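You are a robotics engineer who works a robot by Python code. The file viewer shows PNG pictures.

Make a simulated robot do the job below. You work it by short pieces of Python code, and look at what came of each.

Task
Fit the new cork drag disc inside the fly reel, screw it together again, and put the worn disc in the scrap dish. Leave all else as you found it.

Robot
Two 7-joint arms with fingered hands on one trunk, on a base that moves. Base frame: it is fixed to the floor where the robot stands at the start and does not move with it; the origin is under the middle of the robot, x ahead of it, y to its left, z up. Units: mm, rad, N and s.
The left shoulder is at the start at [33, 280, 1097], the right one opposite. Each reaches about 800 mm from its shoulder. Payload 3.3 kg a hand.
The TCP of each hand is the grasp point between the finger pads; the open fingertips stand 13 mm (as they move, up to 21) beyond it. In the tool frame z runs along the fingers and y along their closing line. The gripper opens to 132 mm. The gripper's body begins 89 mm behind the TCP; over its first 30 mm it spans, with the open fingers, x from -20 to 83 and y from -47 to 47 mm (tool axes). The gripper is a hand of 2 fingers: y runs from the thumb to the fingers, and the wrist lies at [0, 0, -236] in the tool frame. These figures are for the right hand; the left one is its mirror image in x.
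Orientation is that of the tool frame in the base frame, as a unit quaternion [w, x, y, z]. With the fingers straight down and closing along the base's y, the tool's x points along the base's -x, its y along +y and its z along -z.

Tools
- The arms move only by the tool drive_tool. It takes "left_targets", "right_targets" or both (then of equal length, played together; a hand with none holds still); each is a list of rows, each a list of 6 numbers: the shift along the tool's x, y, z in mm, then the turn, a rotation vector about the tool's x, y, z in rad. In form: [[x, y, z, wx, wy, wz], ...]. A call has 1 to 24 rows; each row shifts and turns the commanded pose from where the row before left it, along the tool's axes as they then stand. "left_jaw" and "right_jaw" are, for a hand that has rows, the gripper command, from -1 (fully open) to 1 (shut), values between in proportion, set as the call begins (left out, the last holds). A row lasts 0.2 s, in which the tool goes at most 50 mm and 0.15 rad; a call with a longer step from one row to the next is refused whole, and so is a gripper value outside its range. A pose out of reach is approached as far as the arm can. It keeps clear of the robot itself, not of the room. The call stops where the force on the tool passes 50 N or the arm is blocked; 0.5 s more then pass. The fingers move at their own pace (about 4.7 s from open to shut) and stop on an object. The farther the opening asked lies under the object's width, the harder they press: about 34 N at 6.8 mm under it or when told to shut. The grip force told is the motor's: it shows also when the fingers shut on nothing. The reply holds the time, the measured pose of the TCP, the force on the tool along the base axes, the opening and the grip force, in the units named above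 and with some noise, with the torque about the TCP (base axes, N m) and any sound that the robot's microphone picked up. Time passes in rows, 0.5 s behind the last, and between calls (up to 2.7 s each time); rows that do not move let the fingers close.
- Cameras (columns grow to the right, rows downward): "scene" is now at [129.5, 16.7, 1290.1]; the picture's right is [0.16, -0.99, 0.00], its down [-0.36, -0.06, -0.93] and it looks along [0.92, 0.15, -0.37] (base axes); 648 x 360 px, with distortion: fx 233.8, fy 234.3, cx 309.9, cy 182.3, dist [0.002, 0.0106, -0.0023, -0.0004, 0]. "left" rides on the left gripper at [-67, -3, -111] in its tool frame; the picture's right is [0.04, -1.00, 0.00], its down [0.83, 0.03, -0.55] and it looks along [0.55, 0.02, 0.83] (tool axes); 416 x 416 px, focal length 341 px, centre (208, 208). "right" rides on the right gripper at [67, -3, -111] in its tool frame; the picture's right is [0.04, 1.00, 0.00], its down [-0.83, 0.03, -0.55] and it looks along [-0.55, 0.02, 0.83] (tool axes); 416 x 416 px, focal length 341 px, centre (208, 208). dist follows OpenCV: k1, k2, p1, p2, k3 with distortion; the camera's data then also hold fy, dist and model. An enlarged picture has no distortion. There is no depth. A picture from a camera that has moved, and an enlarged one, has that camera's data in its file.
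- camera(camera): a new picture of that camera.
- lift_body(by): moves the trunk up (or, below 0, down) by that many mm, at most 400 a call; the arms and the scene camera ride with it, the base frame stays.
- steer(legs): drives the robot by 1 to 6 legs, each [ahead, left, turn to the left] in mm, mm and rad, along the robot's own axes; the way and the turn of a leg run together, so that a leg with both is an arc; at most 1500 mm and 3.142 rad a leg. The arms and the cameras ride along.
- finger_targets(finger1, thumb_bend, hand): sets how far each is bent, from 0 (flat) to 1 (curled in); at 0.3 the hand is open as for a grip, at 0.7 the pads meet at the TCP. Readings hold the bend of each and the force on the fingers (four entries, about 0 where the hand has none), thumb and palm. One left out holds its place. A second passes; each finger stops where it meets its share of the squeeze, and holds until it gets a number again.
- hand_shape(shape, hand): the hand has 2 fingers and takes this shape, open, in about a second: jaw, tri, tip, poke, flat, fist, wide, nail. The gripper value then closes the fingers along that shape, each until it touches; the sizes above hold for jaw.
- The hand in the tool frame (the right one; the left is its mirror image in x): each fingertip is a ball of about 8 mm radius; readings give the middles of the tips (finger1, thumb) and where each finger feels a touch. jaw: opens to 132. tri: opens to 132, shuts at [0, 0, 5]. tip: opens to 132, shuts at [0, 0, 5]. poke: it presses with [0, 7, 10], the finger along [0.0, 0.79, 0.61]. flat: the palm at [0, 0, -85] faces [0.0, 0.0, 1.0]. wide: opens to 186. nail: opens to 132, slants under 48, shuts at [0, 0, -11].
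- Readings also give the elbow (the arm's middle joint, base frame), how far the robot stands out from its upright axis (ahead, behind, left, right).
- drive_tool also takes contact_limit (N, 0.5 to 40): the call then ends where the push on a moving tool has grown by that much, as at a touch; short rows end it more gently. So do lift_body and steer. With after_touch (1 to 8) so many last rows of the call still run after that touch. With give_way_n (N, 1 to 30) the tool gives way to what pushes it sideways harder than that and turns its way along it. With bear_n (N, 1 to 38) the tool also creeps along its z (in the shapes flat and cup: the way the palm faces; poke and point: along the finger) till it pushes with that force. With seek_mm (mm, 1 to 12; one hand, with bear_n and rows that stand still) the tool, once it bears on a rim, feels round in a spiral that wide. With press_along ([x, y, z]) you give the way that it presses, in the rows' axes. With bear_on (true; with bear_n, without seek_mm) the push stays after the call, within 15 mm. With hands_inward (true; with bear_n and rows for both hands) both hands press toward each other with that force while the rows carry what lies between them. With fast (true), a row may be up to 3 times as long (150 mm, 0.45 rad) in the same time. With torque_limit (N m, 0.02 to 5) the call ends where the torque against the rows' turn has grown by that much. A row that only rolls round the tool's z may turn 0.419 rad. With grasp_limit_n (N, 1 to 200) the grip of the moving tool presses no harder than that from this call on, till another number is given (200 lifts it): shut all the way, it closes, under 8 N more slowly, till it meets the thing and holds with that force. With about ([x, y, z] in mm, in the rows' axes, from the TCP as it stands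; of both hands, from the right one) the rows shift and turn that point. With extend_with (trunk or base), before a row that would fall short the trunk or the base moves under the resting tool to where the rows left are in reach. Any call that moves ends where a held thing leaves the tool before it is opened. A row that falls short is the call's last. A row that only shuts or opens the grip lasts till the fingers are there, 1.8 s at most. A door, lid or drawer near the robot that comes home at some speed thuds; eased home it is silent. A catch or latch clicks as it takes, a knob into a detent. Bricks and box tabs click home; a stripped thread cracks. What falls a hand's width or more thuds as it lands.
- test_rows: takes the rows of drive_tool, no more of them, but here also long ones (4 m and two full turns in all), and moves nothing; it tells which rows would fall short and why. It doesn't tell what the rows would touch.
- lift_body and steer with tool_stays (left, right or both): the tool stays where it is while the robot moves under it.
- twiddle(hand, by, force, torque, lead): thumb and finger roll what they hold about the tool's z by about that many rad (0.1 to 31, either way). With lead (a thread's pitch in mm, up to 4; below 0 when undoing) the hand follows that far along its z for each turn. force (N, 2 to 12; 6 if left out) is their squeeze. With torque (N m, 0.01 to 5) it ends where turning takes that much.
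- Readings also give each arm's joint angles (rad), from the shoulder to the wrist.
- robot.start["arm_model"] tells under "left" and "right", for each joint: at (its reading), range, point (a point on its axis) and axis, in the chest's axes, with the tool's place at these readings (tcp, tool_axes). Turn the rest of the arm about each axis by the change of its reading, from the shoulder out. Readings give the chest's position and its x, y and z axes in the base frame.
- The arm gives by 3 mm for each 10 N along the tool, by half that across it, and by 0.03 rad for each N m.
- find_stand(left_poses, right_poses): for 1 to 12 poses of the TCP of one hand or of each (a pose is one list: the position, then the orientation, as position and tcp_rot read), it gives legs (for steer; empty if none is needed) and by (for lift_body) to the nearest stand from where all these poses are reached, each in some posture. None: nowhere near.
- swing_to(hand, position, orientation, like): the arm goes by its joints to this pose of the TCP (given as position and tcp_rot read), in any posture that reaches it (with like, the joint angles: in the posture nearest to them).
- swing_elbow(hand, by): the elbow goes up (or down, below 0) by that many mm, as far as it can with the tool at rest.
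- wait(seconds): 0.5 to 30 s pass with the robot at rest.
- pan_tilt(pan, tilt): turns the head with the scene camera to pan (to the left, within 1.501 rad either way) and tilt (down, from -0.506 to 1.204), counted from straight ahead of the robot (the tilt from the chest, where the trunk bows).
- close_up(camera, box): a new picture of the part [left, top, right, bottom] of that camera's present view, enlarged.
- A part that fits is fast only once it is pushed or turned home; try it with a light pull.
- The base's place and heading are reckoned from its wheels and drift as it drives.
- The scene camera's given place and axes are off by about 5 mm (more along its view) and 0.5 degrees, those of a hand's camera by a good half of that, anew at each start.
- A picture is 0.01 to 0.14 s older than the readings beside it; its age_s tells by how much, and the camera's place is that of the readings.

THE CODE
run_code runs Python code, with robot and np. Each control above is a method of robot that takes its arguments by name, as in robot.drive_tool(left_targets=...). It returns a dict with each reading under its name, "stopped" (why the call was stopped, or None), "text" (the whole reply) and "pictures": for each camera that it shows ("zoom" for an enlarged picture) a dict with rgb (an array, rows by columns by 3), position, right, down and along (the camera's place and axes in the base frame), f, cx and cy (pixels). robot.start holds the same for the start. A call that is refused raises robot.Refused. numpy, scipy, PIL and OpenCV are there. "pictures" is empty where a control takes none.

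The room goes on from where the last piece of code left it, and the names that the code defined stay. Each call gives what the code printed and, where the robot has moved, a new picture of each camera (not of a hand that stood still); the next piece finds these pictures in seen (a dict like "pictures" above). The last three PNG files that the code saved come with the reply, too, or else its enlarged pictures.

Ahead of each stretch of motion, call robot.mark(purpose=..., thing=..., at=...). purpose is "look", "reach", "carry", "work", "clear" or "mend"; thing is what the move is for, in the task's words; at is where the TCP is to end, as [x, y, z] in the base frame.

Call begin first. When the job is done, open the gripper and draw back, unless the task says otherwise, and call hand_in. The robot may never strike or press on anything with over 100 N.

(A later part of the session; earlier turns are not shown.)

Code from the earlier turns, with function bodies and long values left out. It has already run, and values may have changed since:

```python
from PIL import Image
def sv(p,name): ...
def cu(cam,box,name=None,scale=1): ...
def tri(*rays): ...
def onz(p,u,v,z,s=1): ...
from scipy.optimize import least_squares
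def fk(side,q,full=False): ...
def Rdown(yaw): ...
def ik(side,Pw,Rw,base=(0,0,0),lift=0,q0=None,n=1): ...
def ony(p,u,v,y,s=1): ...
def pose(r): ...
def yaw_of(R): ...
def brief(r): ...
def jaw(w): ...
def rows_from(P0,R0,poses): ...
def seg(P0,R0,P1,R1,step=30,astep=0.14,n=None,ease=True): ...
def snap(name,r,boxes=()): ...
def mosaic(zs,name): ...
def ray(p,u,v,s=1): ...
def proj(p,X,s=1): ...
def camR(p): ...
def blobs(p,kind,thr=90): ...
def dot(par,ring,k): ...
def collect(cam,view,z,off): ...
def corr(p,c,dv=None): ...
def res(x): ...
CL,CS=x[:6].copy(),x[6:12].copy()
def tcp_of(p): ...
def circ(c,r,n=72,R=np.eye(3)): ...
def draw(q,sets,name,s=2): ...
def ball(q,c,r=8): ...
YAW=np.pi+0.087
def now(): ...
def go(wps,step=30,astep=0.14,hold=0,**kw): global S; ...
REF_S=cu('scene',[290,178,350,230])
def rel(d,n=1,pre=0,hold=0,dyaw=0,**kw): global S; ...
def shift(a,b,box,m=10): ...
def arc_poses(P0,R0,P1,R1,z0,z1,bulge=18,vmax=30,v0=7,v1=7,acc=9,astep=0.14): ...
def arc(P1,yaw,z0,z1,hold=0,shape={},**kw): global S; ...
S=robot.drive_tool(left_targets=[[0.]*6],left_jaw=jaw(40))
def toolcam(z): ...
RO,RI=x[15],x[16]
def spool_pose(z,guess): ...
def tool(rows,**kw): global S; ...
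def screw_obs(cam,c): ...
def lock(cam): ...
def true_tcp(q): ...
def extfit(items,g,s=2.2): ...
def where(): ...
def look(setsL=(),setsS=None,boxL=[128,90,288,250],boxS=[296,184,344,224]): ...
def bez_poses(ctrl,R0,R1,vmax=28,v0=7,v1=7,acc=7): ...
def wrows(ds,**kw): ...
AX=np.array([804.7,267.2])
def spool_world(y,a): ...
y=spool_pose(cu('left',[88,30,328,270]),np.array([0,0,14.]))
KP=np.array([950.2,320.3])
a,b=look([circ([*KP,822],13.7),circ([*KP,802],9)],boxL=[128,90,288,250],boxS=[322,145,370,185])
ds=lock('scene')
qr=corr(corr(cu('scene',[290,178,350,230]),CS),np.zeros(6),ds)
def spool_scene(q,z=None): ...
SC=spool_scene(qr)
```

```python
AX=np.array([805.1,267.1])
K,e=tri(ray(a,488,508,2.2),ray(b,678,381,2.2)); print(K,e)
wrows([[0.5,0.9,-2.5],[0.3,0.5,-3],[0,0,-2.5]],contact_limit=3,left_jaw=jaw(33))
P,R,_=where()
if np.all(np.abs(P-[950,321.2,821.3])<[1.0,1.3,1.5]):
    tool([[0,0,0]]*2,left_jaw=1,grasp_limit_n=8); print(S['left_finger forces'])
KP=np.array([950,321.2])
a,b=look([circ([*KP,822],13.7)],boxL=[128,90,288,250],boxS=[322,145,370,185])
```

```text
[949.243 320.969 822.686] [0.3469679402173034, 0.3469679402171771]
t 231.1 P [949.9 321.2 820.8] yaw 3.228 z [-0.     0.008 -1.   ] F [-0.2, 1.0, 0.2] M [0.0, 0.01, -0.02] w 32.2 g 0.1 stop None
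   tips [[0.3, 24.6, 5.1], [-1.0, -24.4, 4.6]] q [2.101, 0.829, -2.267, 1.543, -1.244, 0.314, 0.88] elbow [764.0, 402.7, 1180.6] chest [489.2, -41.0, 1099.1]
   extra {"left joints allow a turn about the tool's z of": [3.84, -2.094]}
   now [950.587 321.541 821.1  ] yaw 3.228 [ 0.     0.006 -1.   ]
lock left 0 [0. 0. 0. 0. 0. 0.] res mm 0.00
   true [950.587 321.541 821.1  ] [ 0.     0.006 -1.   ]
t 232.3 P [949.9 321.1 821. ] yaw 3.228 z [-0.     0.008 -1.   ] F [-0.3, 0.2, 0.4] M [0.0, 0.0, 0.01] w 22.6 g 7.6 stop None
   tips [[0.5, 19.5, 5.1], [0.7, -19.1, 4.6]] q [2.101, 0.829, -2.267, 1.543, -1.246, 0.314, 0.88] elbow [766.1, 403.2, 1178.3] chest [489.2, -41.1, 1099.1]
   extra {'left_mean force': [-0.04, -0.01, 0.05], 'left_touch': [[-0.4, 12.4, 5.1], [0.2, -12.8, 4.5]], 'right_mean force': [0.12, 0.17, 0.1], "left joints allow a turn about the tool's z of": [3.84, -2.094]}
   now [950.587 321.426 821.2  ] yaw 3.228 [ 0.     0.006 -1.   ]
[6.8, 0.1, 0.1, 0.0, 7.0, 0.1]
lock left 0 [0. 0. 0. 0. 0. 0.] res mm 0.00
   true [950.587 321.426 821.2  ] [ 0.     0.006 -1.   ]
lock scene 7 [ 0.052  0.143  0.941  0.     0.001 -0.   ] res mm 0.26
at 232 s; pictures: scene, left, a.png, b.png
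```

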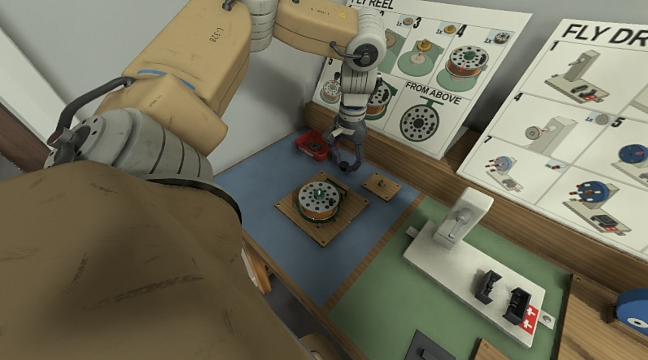

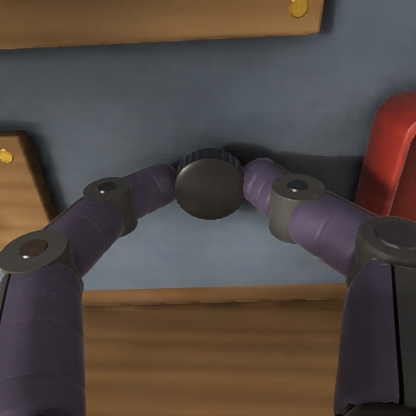

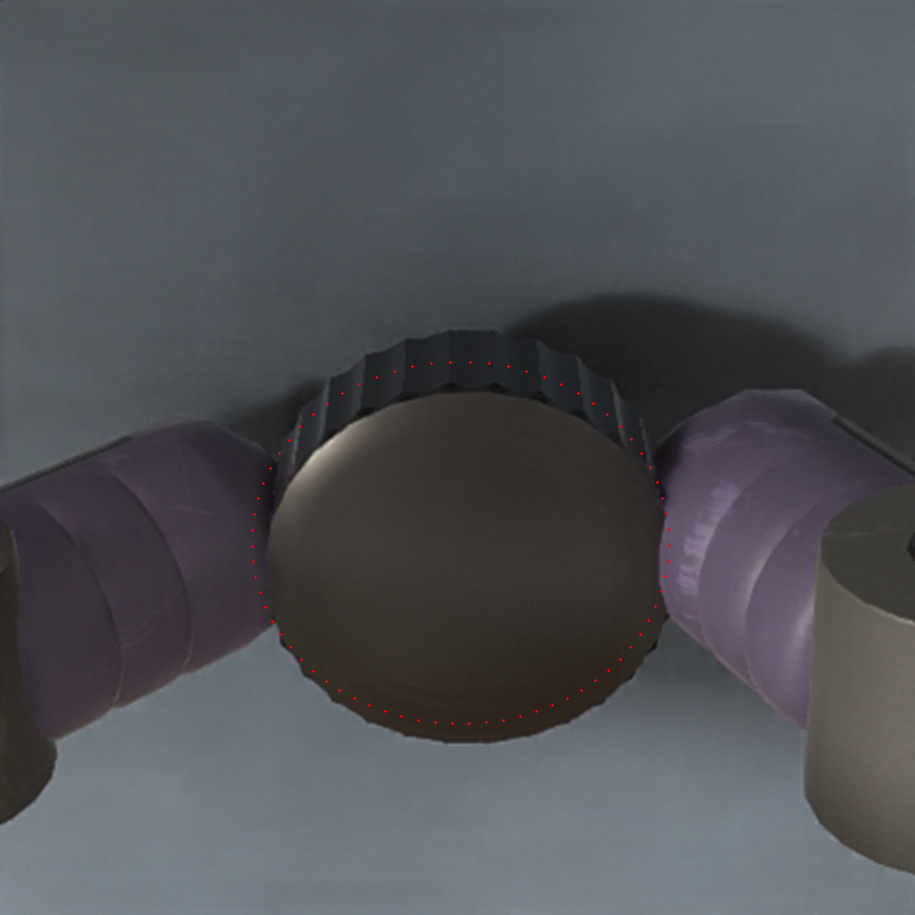

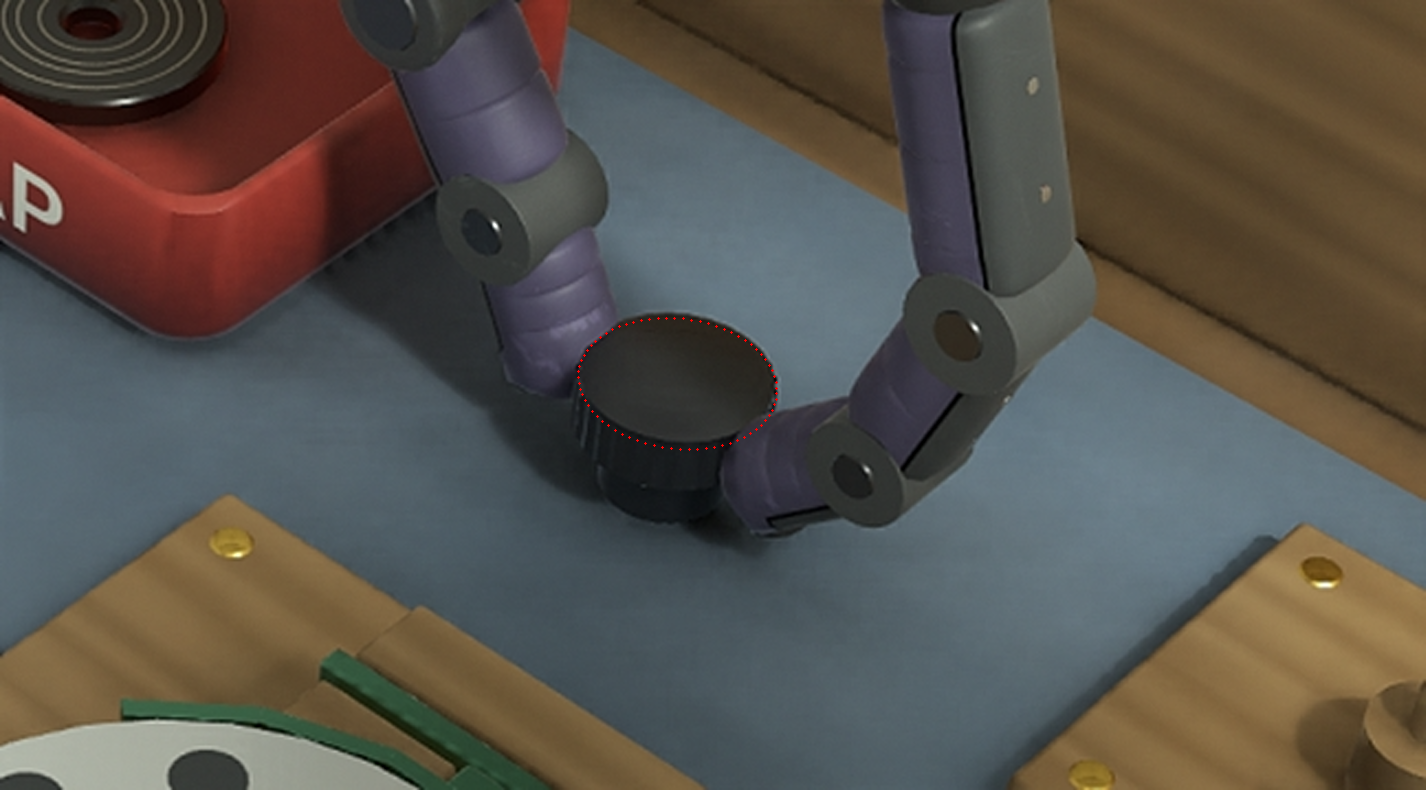

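```python
robot.mark(purpose='carry',thing='knob of the fly reel',at=[*AX,881])
arc([805.6,266.4,890],YAW,850,896,shape=dict(bulge=14,vmax=26,v0=8,v1=5,acc=7))
y=spool_pose(cu('left',[88,20,328,260]),np.array([0,0,43.]))
a,b=look([circ([*AX,866],2,12),circ([*AX,847.1],46)],boxL=[108,80,308,280],boxS=[296,166,344,206]); c,ax=spool_world(y,a)
```

```text
t 235.5 P [804.3 267.3 889.1] yaw 3.232 z [-0.006 -0.004 -1.   ] F [-0.3, 0.6, -1.2] M [0.08, 0.01, 0.0] w 22.7 g 8.2 stop None
   tips [[0.5, 19.5, 5.1], [0.7, -19.1, 4.6]] q [2.536, 0.983, -2.26, 2.361, -1.314, 0.398, 1.487] elbow [696.8, 438.1, 1227.2] chest [487.5, -41.7, 1097.0]
   extra {'left_touch': [[0.5, 13.6, 4.8], [-0.5, -13.0, 5.8]], "left joints allow a turn about the tool's z of": [4.363, -1.396]}
   now [804.547 266.176 888.819] yaw 3.231 [-0.004 -0.003 -1.   ] 14 rows
spool in tool [ 0.835  0.048 42.046  0.002  0.003 -0.003] n 22 rms 0.10
lock left 5 [-0.462 -0.155  0.47  -0.    -0.001  0.003] res mm 0.12
   true [804.242 266.19  889.383] [-0.002 -0.003 -1.   ]
lock scene 6 [0.113 0.054 0.727 0.    0.001 0.   ] res mm 0.12
face [804.977 266.111 847.335] bottom [804.987 266.115 819.335] axis [ 0.  0. -1.]
at 236 s; pictures: scene, left, a.png, b.png
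```

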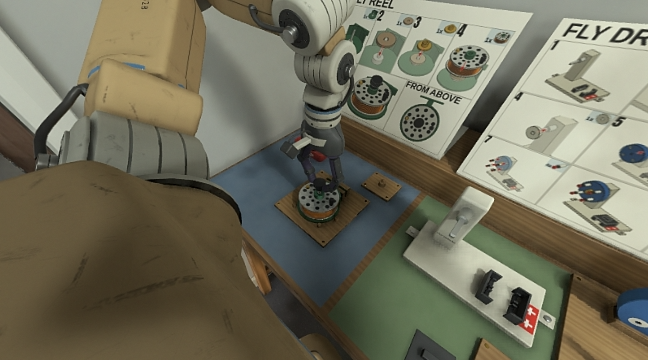

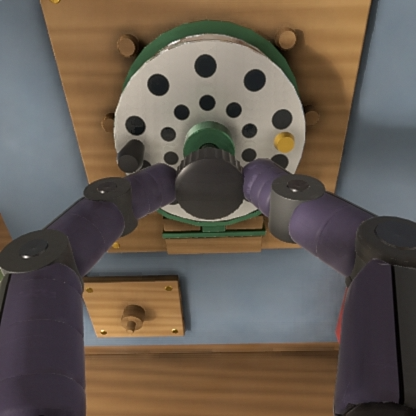

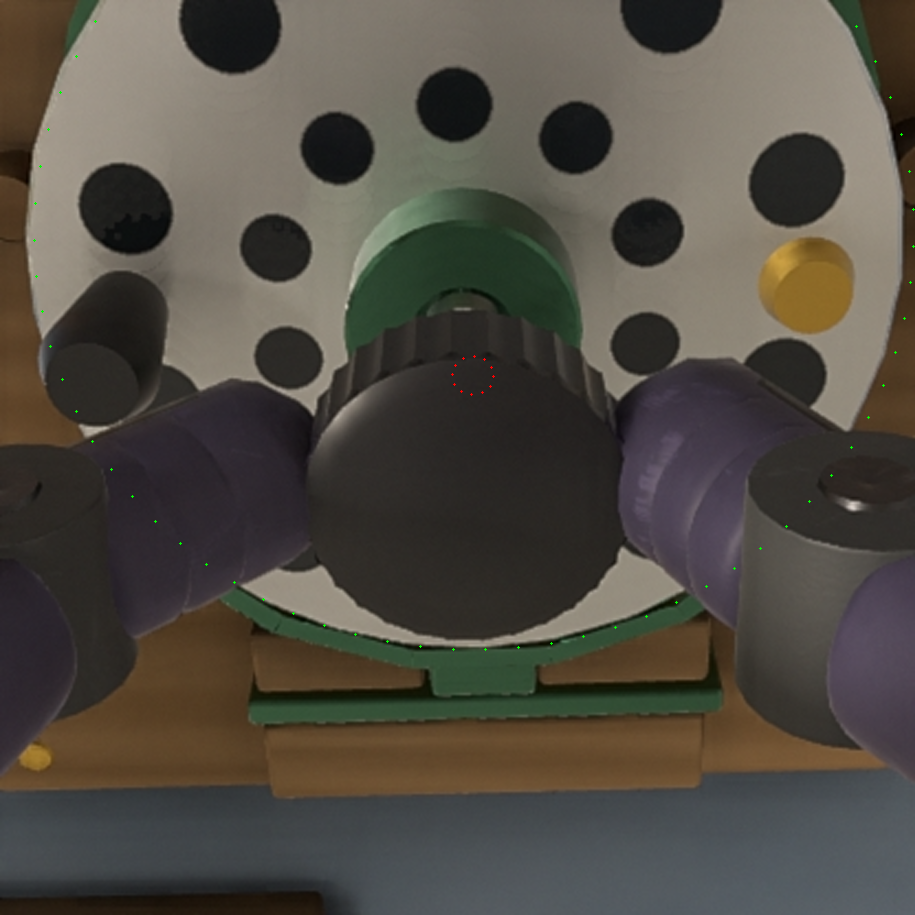

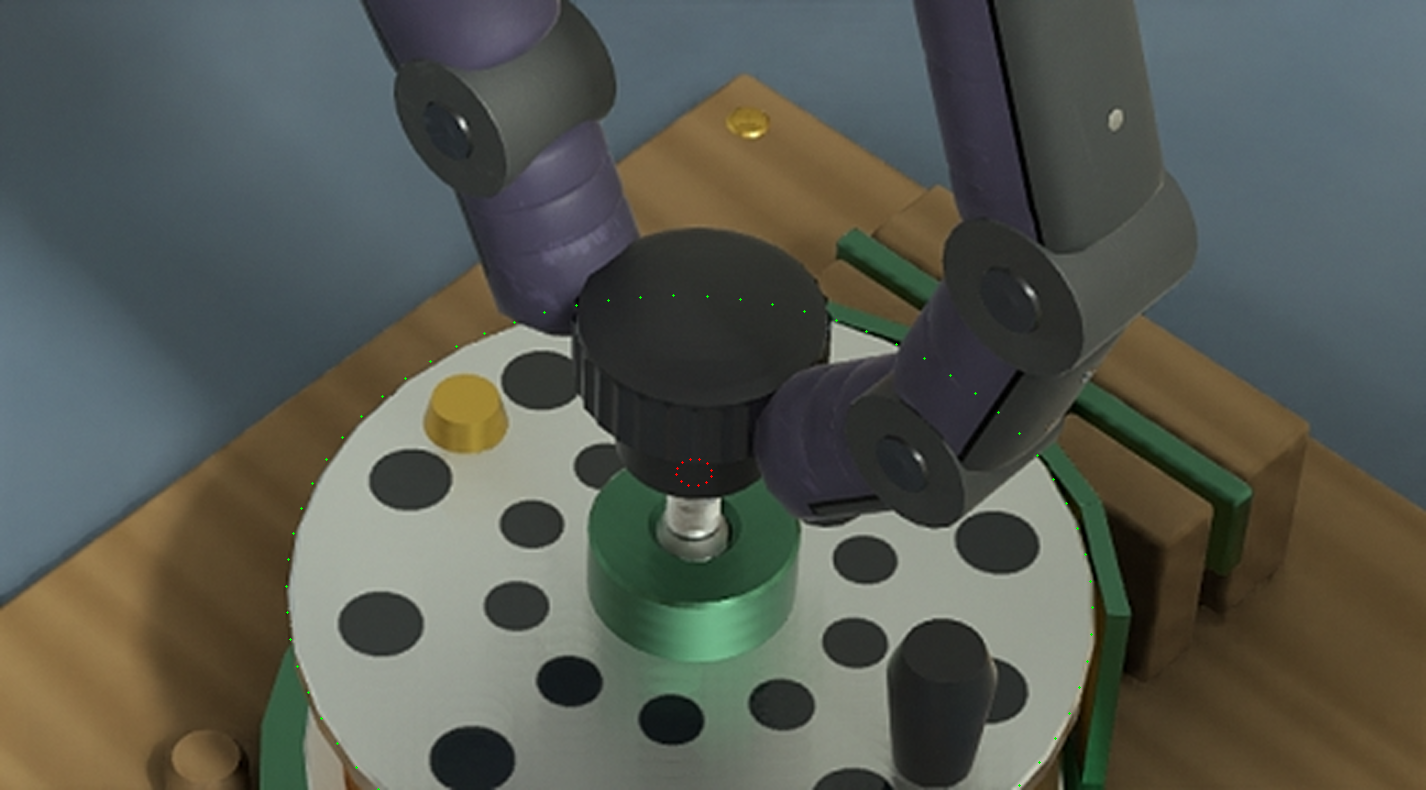

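```python
wrows([[0.2,0,-2],[0,0,-2]]+[[0,0,-1.5]]*6,contact_limit=3)
y=spool_pose(cu('left',[88,20,328,260]),np.array([0,0,35.]))
a,b=look([circ([*AX,877.5],14)],boxL=[108,80,308,280],boxS=[296,166,344,206]); c,ax=spool_world(y,a)
```

```text
t 237.3 P [805.2 267.4 878.5] yaw 3.232 z [-0.006 -0.004 -1.   ] F [-2.6, 0.0, 1.2] M [-0.03, 0.06, 0.0] w 22.7 g 8.1 stop stopped in row 7 (left hand): the force on the tool changed by as much as was asked; the commanded pose now lies on the row's line, as far along as the tool got
   tips [[0.5, 19.5, 5.1], [-0.4, -18.2, 4.1]] q [2.505, 0.984, -2.267, 2.36, -1.302, 0.365, 1.487] elbow [701.6, 442.9, 1220.5] chest [487.1, -42.2, 1097.5]
   extra {'left_touch': [[0.4, 12.6, 5.5], [0.0, -12.4, 3.7]], "left joints allow a turn about the tool's z of": [4.363, -1.396], 'stopped in row 7 (left hand)': "the force on the tool changed by as much as was asked; the commanded pose now lies on the row's line, as far along as the tool got"}
   now [804.785 267.094 881.444] yaw 3.233 [-0.004 -0.003 -1.   ]
spool in tool [ 0.725 -0.153 33.361  0.003  0.004 -0.003] n 20 rms 0.10
lock left 5 [ 0.143 -0.267 -0.778 -0.002  0.001 -0.002] res mm 0.08
   true [804.85  266.532 880.615] [-0.004 -0.004 -1.   ]
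lock scene 7 [0.571 0.04  0.938 0.    0.002 0.   ] res mm 0.21
face [805.417 266.607 847.25 ] bottom [805.388 266.584 819.25 ] axis [-0.001 -0.001 -1.   ]
at 237 s; pictures: scene, left, a.png, b.png
```

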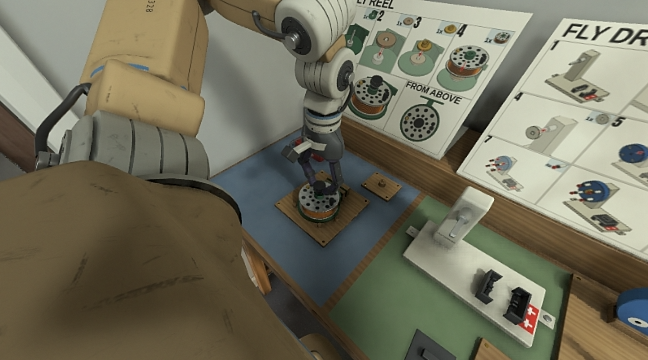

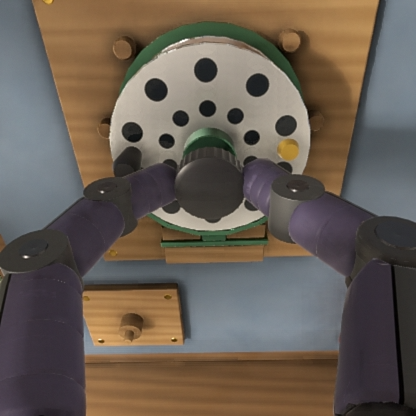

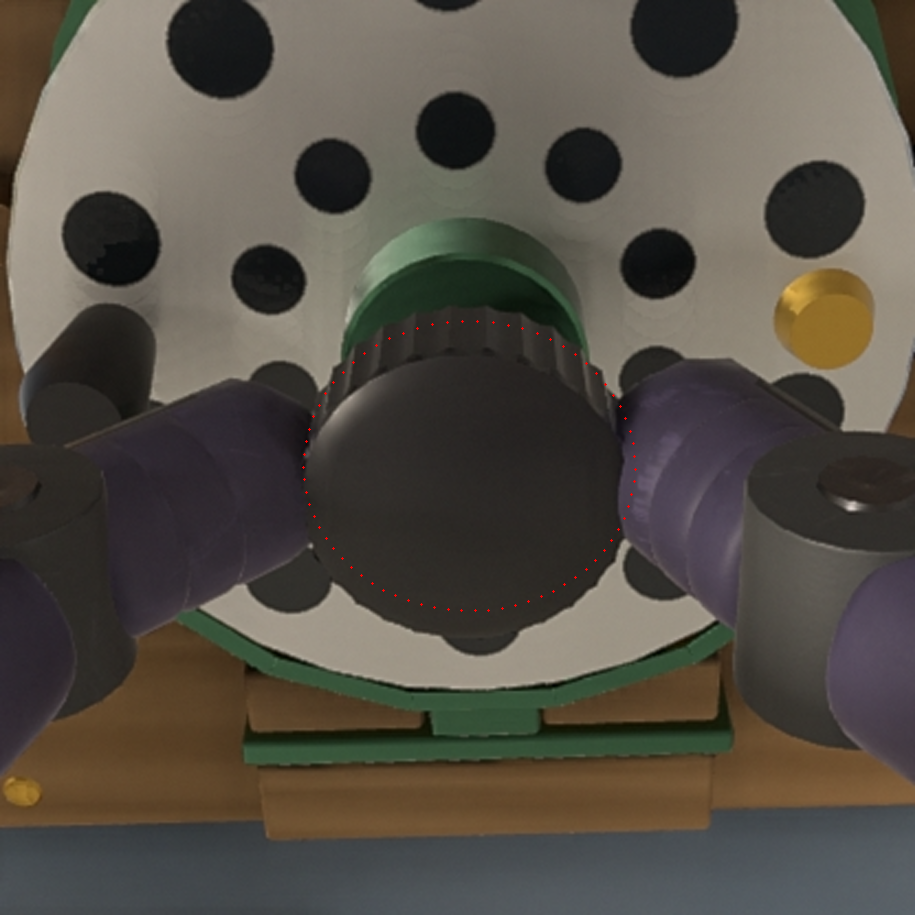

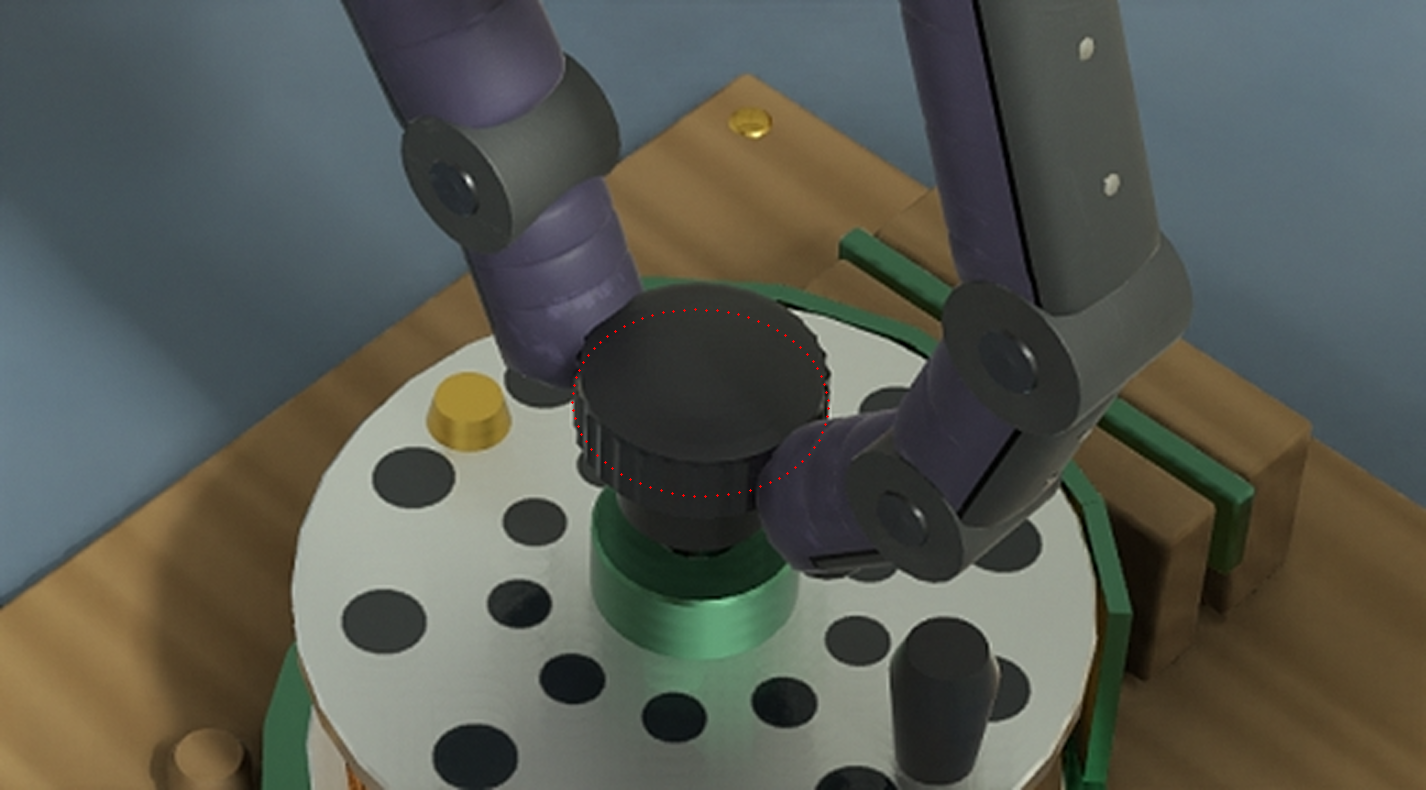

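```python
def knob_gap():
    n6=cu('scene',[290,178,350,230])
    k=shift(REF_S,n6,[296,22,340,40],16); d=shift(REF_S,n6,[185,125,310,225],16); print('knob',k,'dots',d,'gap mm',(d[0][1]-k[0][1])/2.18)
    Image.fromarray(np.vstack([REF_S['rgb'][0:260,150:500],n6['rgb'][0:260,150:500]]).astype(np.uint8)).resize((700,1040),Image.BICUBIC).save('c.png')
knob_gap()
robot.mark(purpose='work',thing='knob of the fly reel',at=[*AX,876])
S=robot.twiddle(hand='left',by=15.5,force=8,lead=1.0,torque=0.15); brief(S)
y=spool_pose(cu('left',[88,20,328,260]),np.array([0,0,32.]))
a,b=look([circ([*AX,877.5],14)],boxL=[108,80,308,280],boxS=[296,166,344,206]); c,ax=spool_world(y,a)
knob_gap()
```

```text
knob (array([  2.5, -10.5]), 0.791333019733429) dots (array([ 3.25 , -1.625]), 0.9608076214790344) gap mm 4.071100917431193
t 279.9 P [805.6 266.4 876. ] yaw 0.285 z [-0.011 -0.01  -1.   ] F [-0.2, 1.0, 0.6] M [-0.01, -0.01, 0.01] w 31.1 g 0.1 stop None
   tips [[-0.3, 23.5, 5.1], [0.1, -24.2, 5.7]] q [2.278, 1.063, -1.958, 2.361, -1.48, 0.351, -1.466] elbow [713.1, 452.9, 1187.2] chest [488.7, -42.9, 1097.9]
   extra {'left_mean force': [-0.21, 0.17, -0.37], 'right_mean force': [-0.1, 0.0, 0.36], 'fingers rolled': 15.499, 'strokes': 6}
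spool in tool [-0.315 -0.321 30.31  -0.007 -0.017  0.209] n 22 rms 0.08
lock left 0 [0. 0. 0. 0. 0. 0.] res mm 0.00
   true [805.269 266.067 876.951] [-0.012 -0.011 -1.   ]
lock scene 6 [0.267 0.064 0.782 0.    0.001 0.   ] res mm 0.13
face [805.295 265.518 846.643] bottom [805.369 265.537 818.643] axis [ 0.003  0.001 -1.   ]
knob (array([-9.125, -0.875]), 0.5599772334098816) dots (array([-0.75, -1.  ]), 0.9871428608894348) gap mm -0.0573394495412844
at 280 s; pictures: scene, left, a.png, b.png, c.png
```

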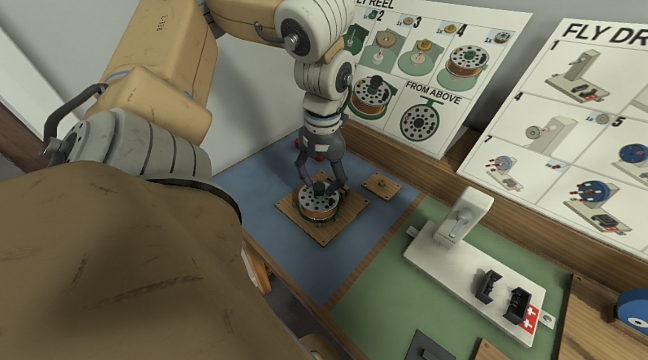

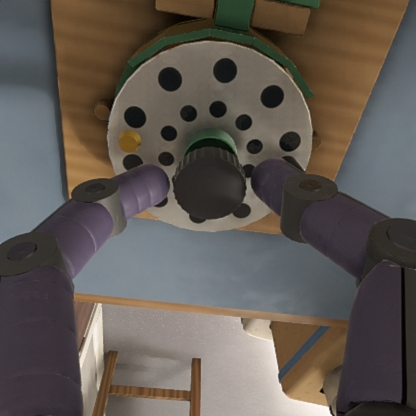

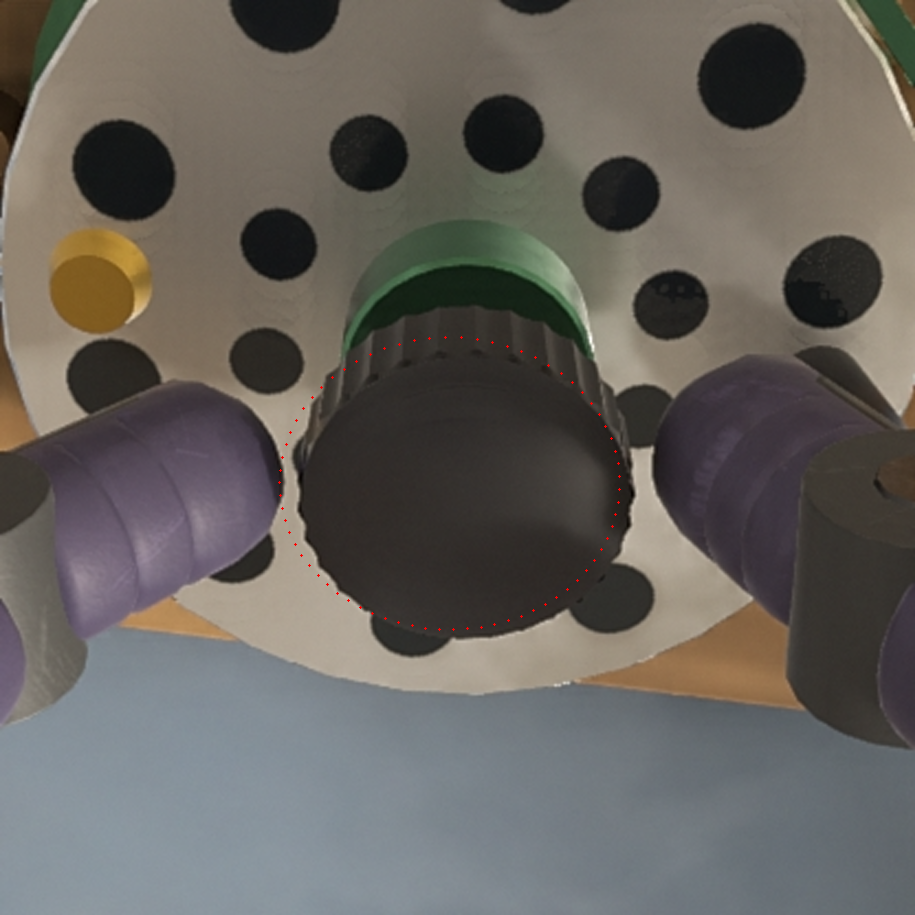

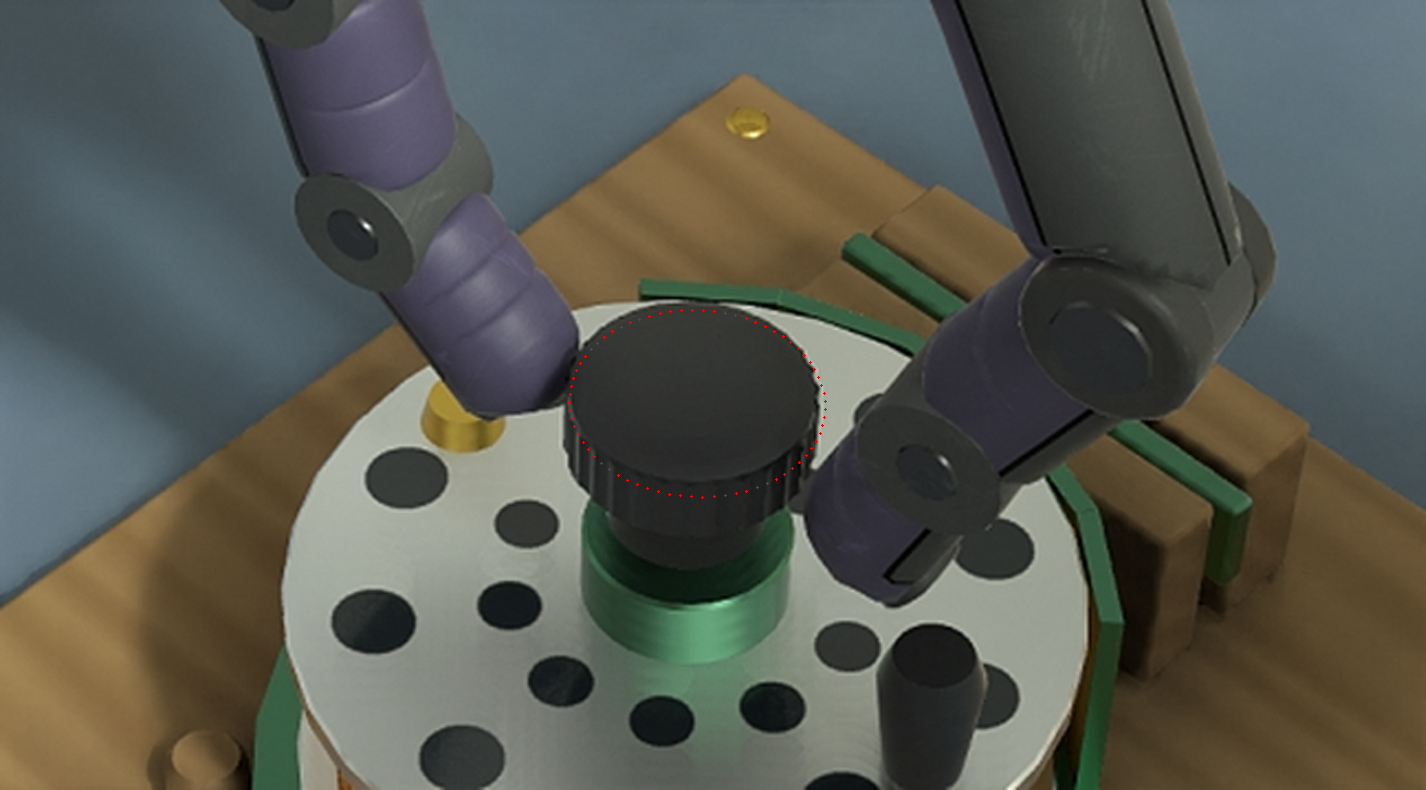

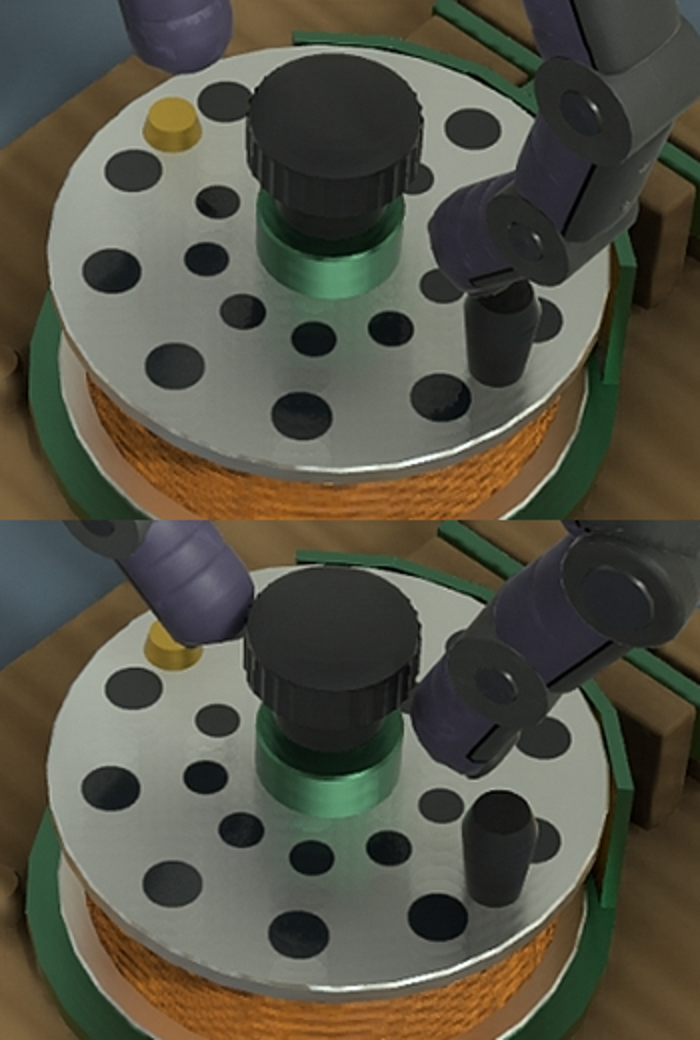

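```python
S=robot.twiddle(hand='left',by=14,force=8,lead=1.0,torque=0.15); brief(S); print(S['text'][-250:])
y=spool_pose(cu('left',[88,20,328,260]),np.array([0,0,30.]))
a,b=look([circ([*AX,877.5],14)],boxL=[108,80,308,280],boxS=[296,166,344,206]); c,ax=spool_world(y,a)
knob_gap()
```

```text
t 331.4 P [802.5 265.7 873.8] yaw 2.074 z [-0.007 -0.012 -1.   ] F [-0.7, 0.1, 0.7] M [-0.01, 0.02, 0.04] w 32.4 g 0.0 stop the twist at the wrist rose to the torque asked for
   tips [[-0.3, 23.5, 5.1], [-0.1, -25.3, 5.1]] q [2.258, 1.068, -1.943, 2.375, -1.48, 0.342, 0.337] elbow [712.0, 453.6, 1184.3] chest [488.7, -42.8, 1097.9]
   extra {'left_mean force': [-0.38, 0.59, -0.19], 'right_mean force': [0.12, -0.05, 0.28], 'fingers rolled': 10.699, 'strokes': 7}
position: [488.7, -42.8, 1097.9]
chest axes: [[0.9886, -0.1358, -0.0646], [0.136, 0.9907, -0.0016], [0.0642, -0.0072, 0.9979]]
head pan, tilt: [1.0, 0.799]
fingers rolled: 10.699
strokes: 7
stopped: the twist at the wrist rose to the torque asked for
spool in tool [ 0.538 -3.138 27.74   0.011 -0.006  0.107] n 20 rms 0.15
lock left 2 [ 0.332 -0.339  0.125 -0.    -0.    -0.001] res mm 0.03
   true [801.662 266.049 874.827] [-0.007 -0.015 -1.   ]
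lock scene 5 [-0.162 -0.273  0.237  0.001 -0.     0.   ] res mm 0.19
face [804.469 266.669 847.053] bottom [804.464 266.543 819.053] axis [-0.    -0.004 -1.   ]
knob (array([ 7.625, -0.25 ]), 0.4975374937057495) dots (array([-0.375,  0.25 ]), 0.8283608555793762) gap mm 0.2293577981651376
at 331 s; pictures: scene, left, a.png, b.png, c.png
```

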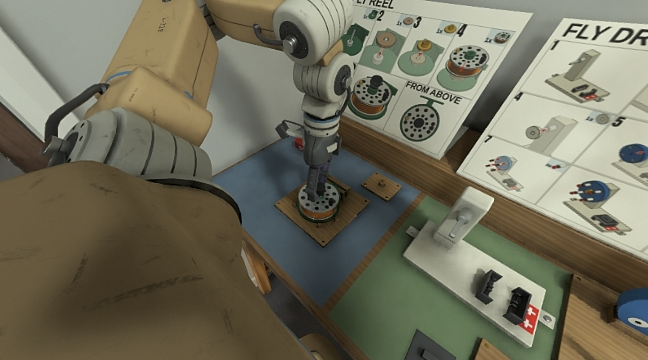

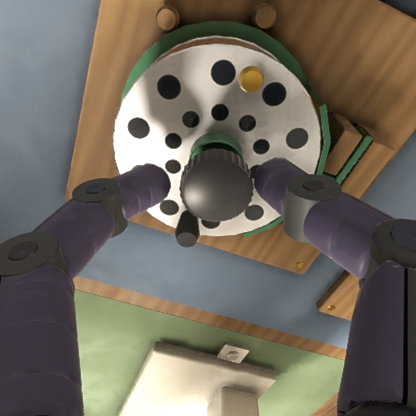

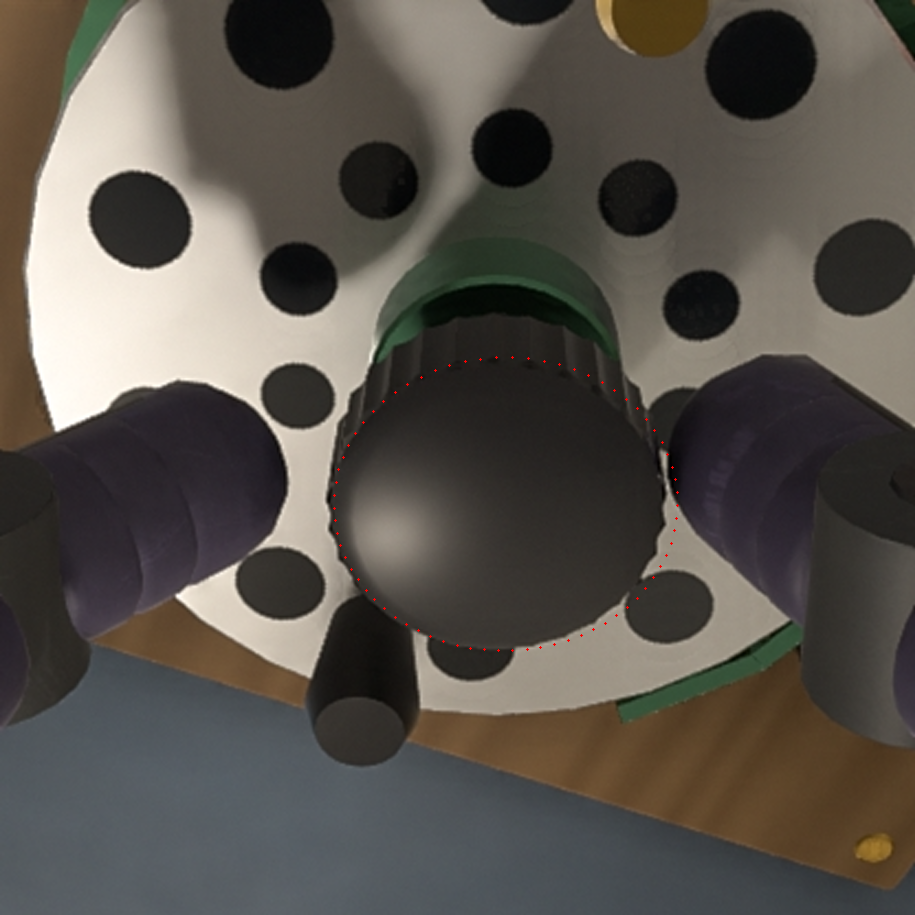

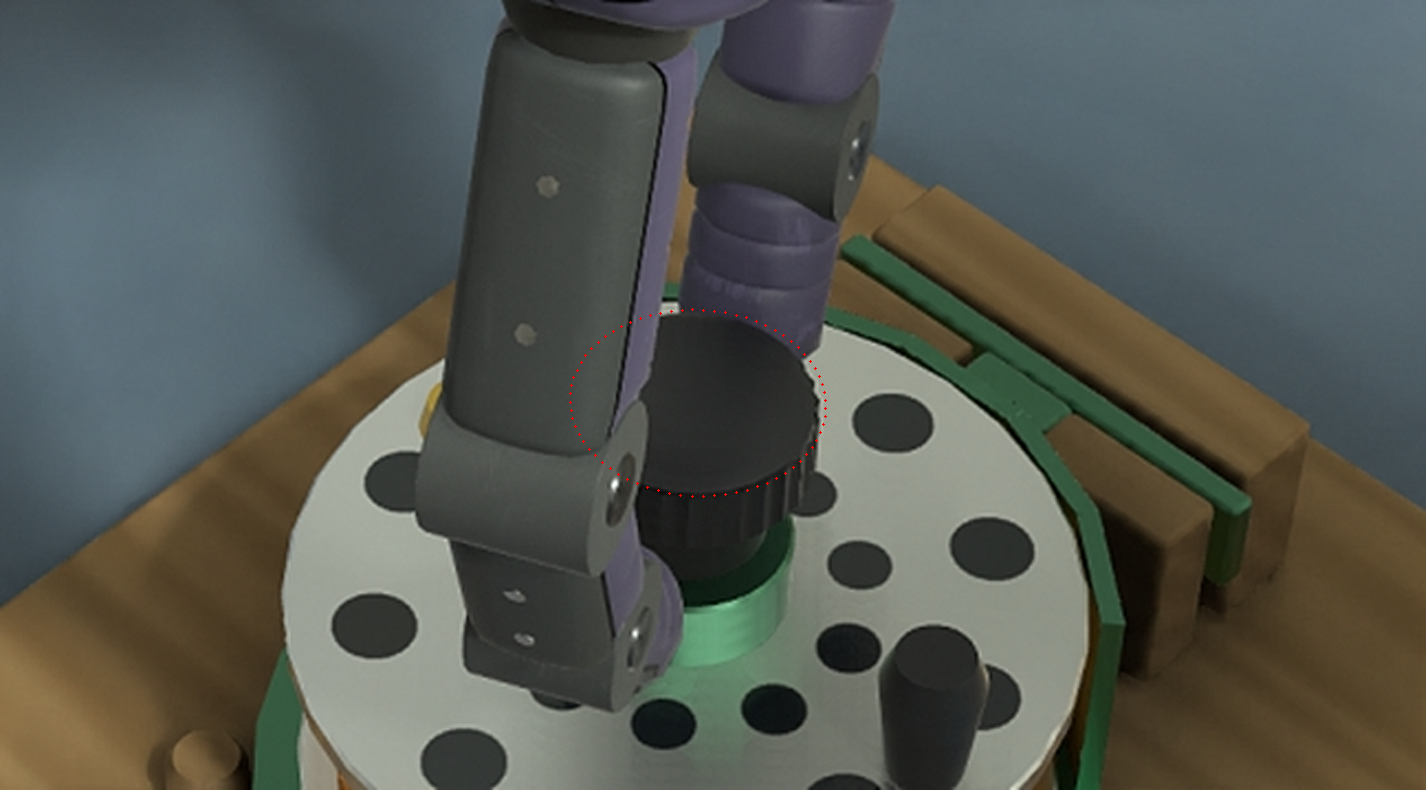

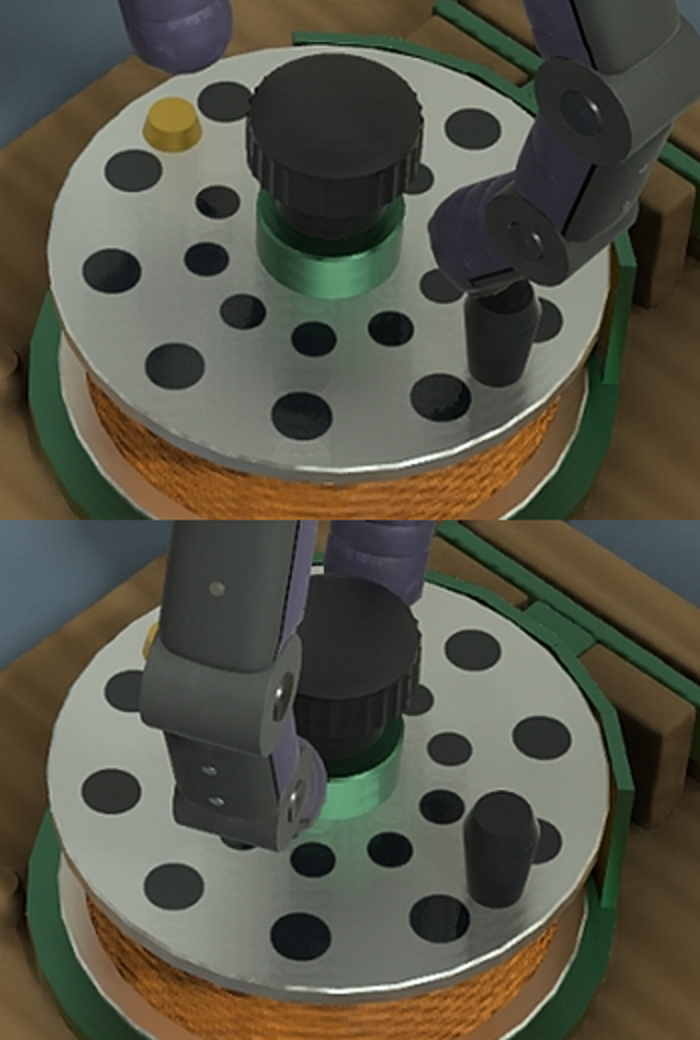

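```python
robot.mark(purpose='clear',thing='fly reel',at=[835,262,1000])
tool([[0,0,0]],left_jaw=jaw(46))
P0,R0=now()
rows=rows_from(P0,R0,bez_poses([P0,P0+[2,0,50],P0+[2,0,90],[835,262,1000]],R0,Rdown(yaw_of(R0)),v0=8,v1=8))
t=robot.test_rows(left_targets=rows)['text']; assert 'every row' in t,t
tool(rows,left_jaw=-1)
cu('scene',[200,110,440,290],'a.png',2)
cu('scene',[286,122,346,166],'b.png',1.5)
knob_gap()
```

```text
t 332.0 P [802.4 265.7 873.8] yaw 2.074 z [-0.007 -0.012 -1.   ] F [0.5, 0.1, -0.5] M [-0.02, -0.02, 0.02] w 45.5 g 0.2 stop None
   tips [[-0.1, 30.5, 5.2], [0.3, -30.5, 4.4]] q [2.258, 1.068, -1.943, 2.375, -1.482, 0.342, 0.337] elbow [712.0, 453.6, 1184.3] chest [488.7, -42.9, 1097.9]
   extra {'left_mean force': [0.02, 0.24, 0.09], 'right_mean force': [-0.08, -0.22, 0.35], "left joints allow a turn about the tool's z of": [3.316, -2.618]}
   now [801.353 266.494 874.749] yaw 2.076 [-0.008 -0.015 -1.   ]
t 334.2 P [834.3 261.8 999.5] yaw 2.076 z [-0.001  0.003 -1.   ] F [0.0, 1.0, -0.4] M [0.01, 0.0, -0.02] w 132.1 g 0.2 stop None
   tips [[0.1, 73.6, 5.5], [-0.5, -74.5, 4.8]] q [2.744, 0.805, -2.222, 2.049, -1.482, 0.724, 0.096] elbow [682.3, 413.3, 1286.9] chest [488.6, -43.0, 1097.9]
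   extra {"left joints allow a turn about the tool's z of": [3.142, -2.793]}
   now [833.118 260.851 999.913] yaw 2.076 [-0.002  0.    -1.   ]
knob (array([-1.125,  0.125]), 0.979128360748291) dots (array([-0.5,  0. ]), 0.9724658131599426) gap mm -0.0573394495412844
at 334 s; pictures: scene, left, a.png, b.png, c.png
```

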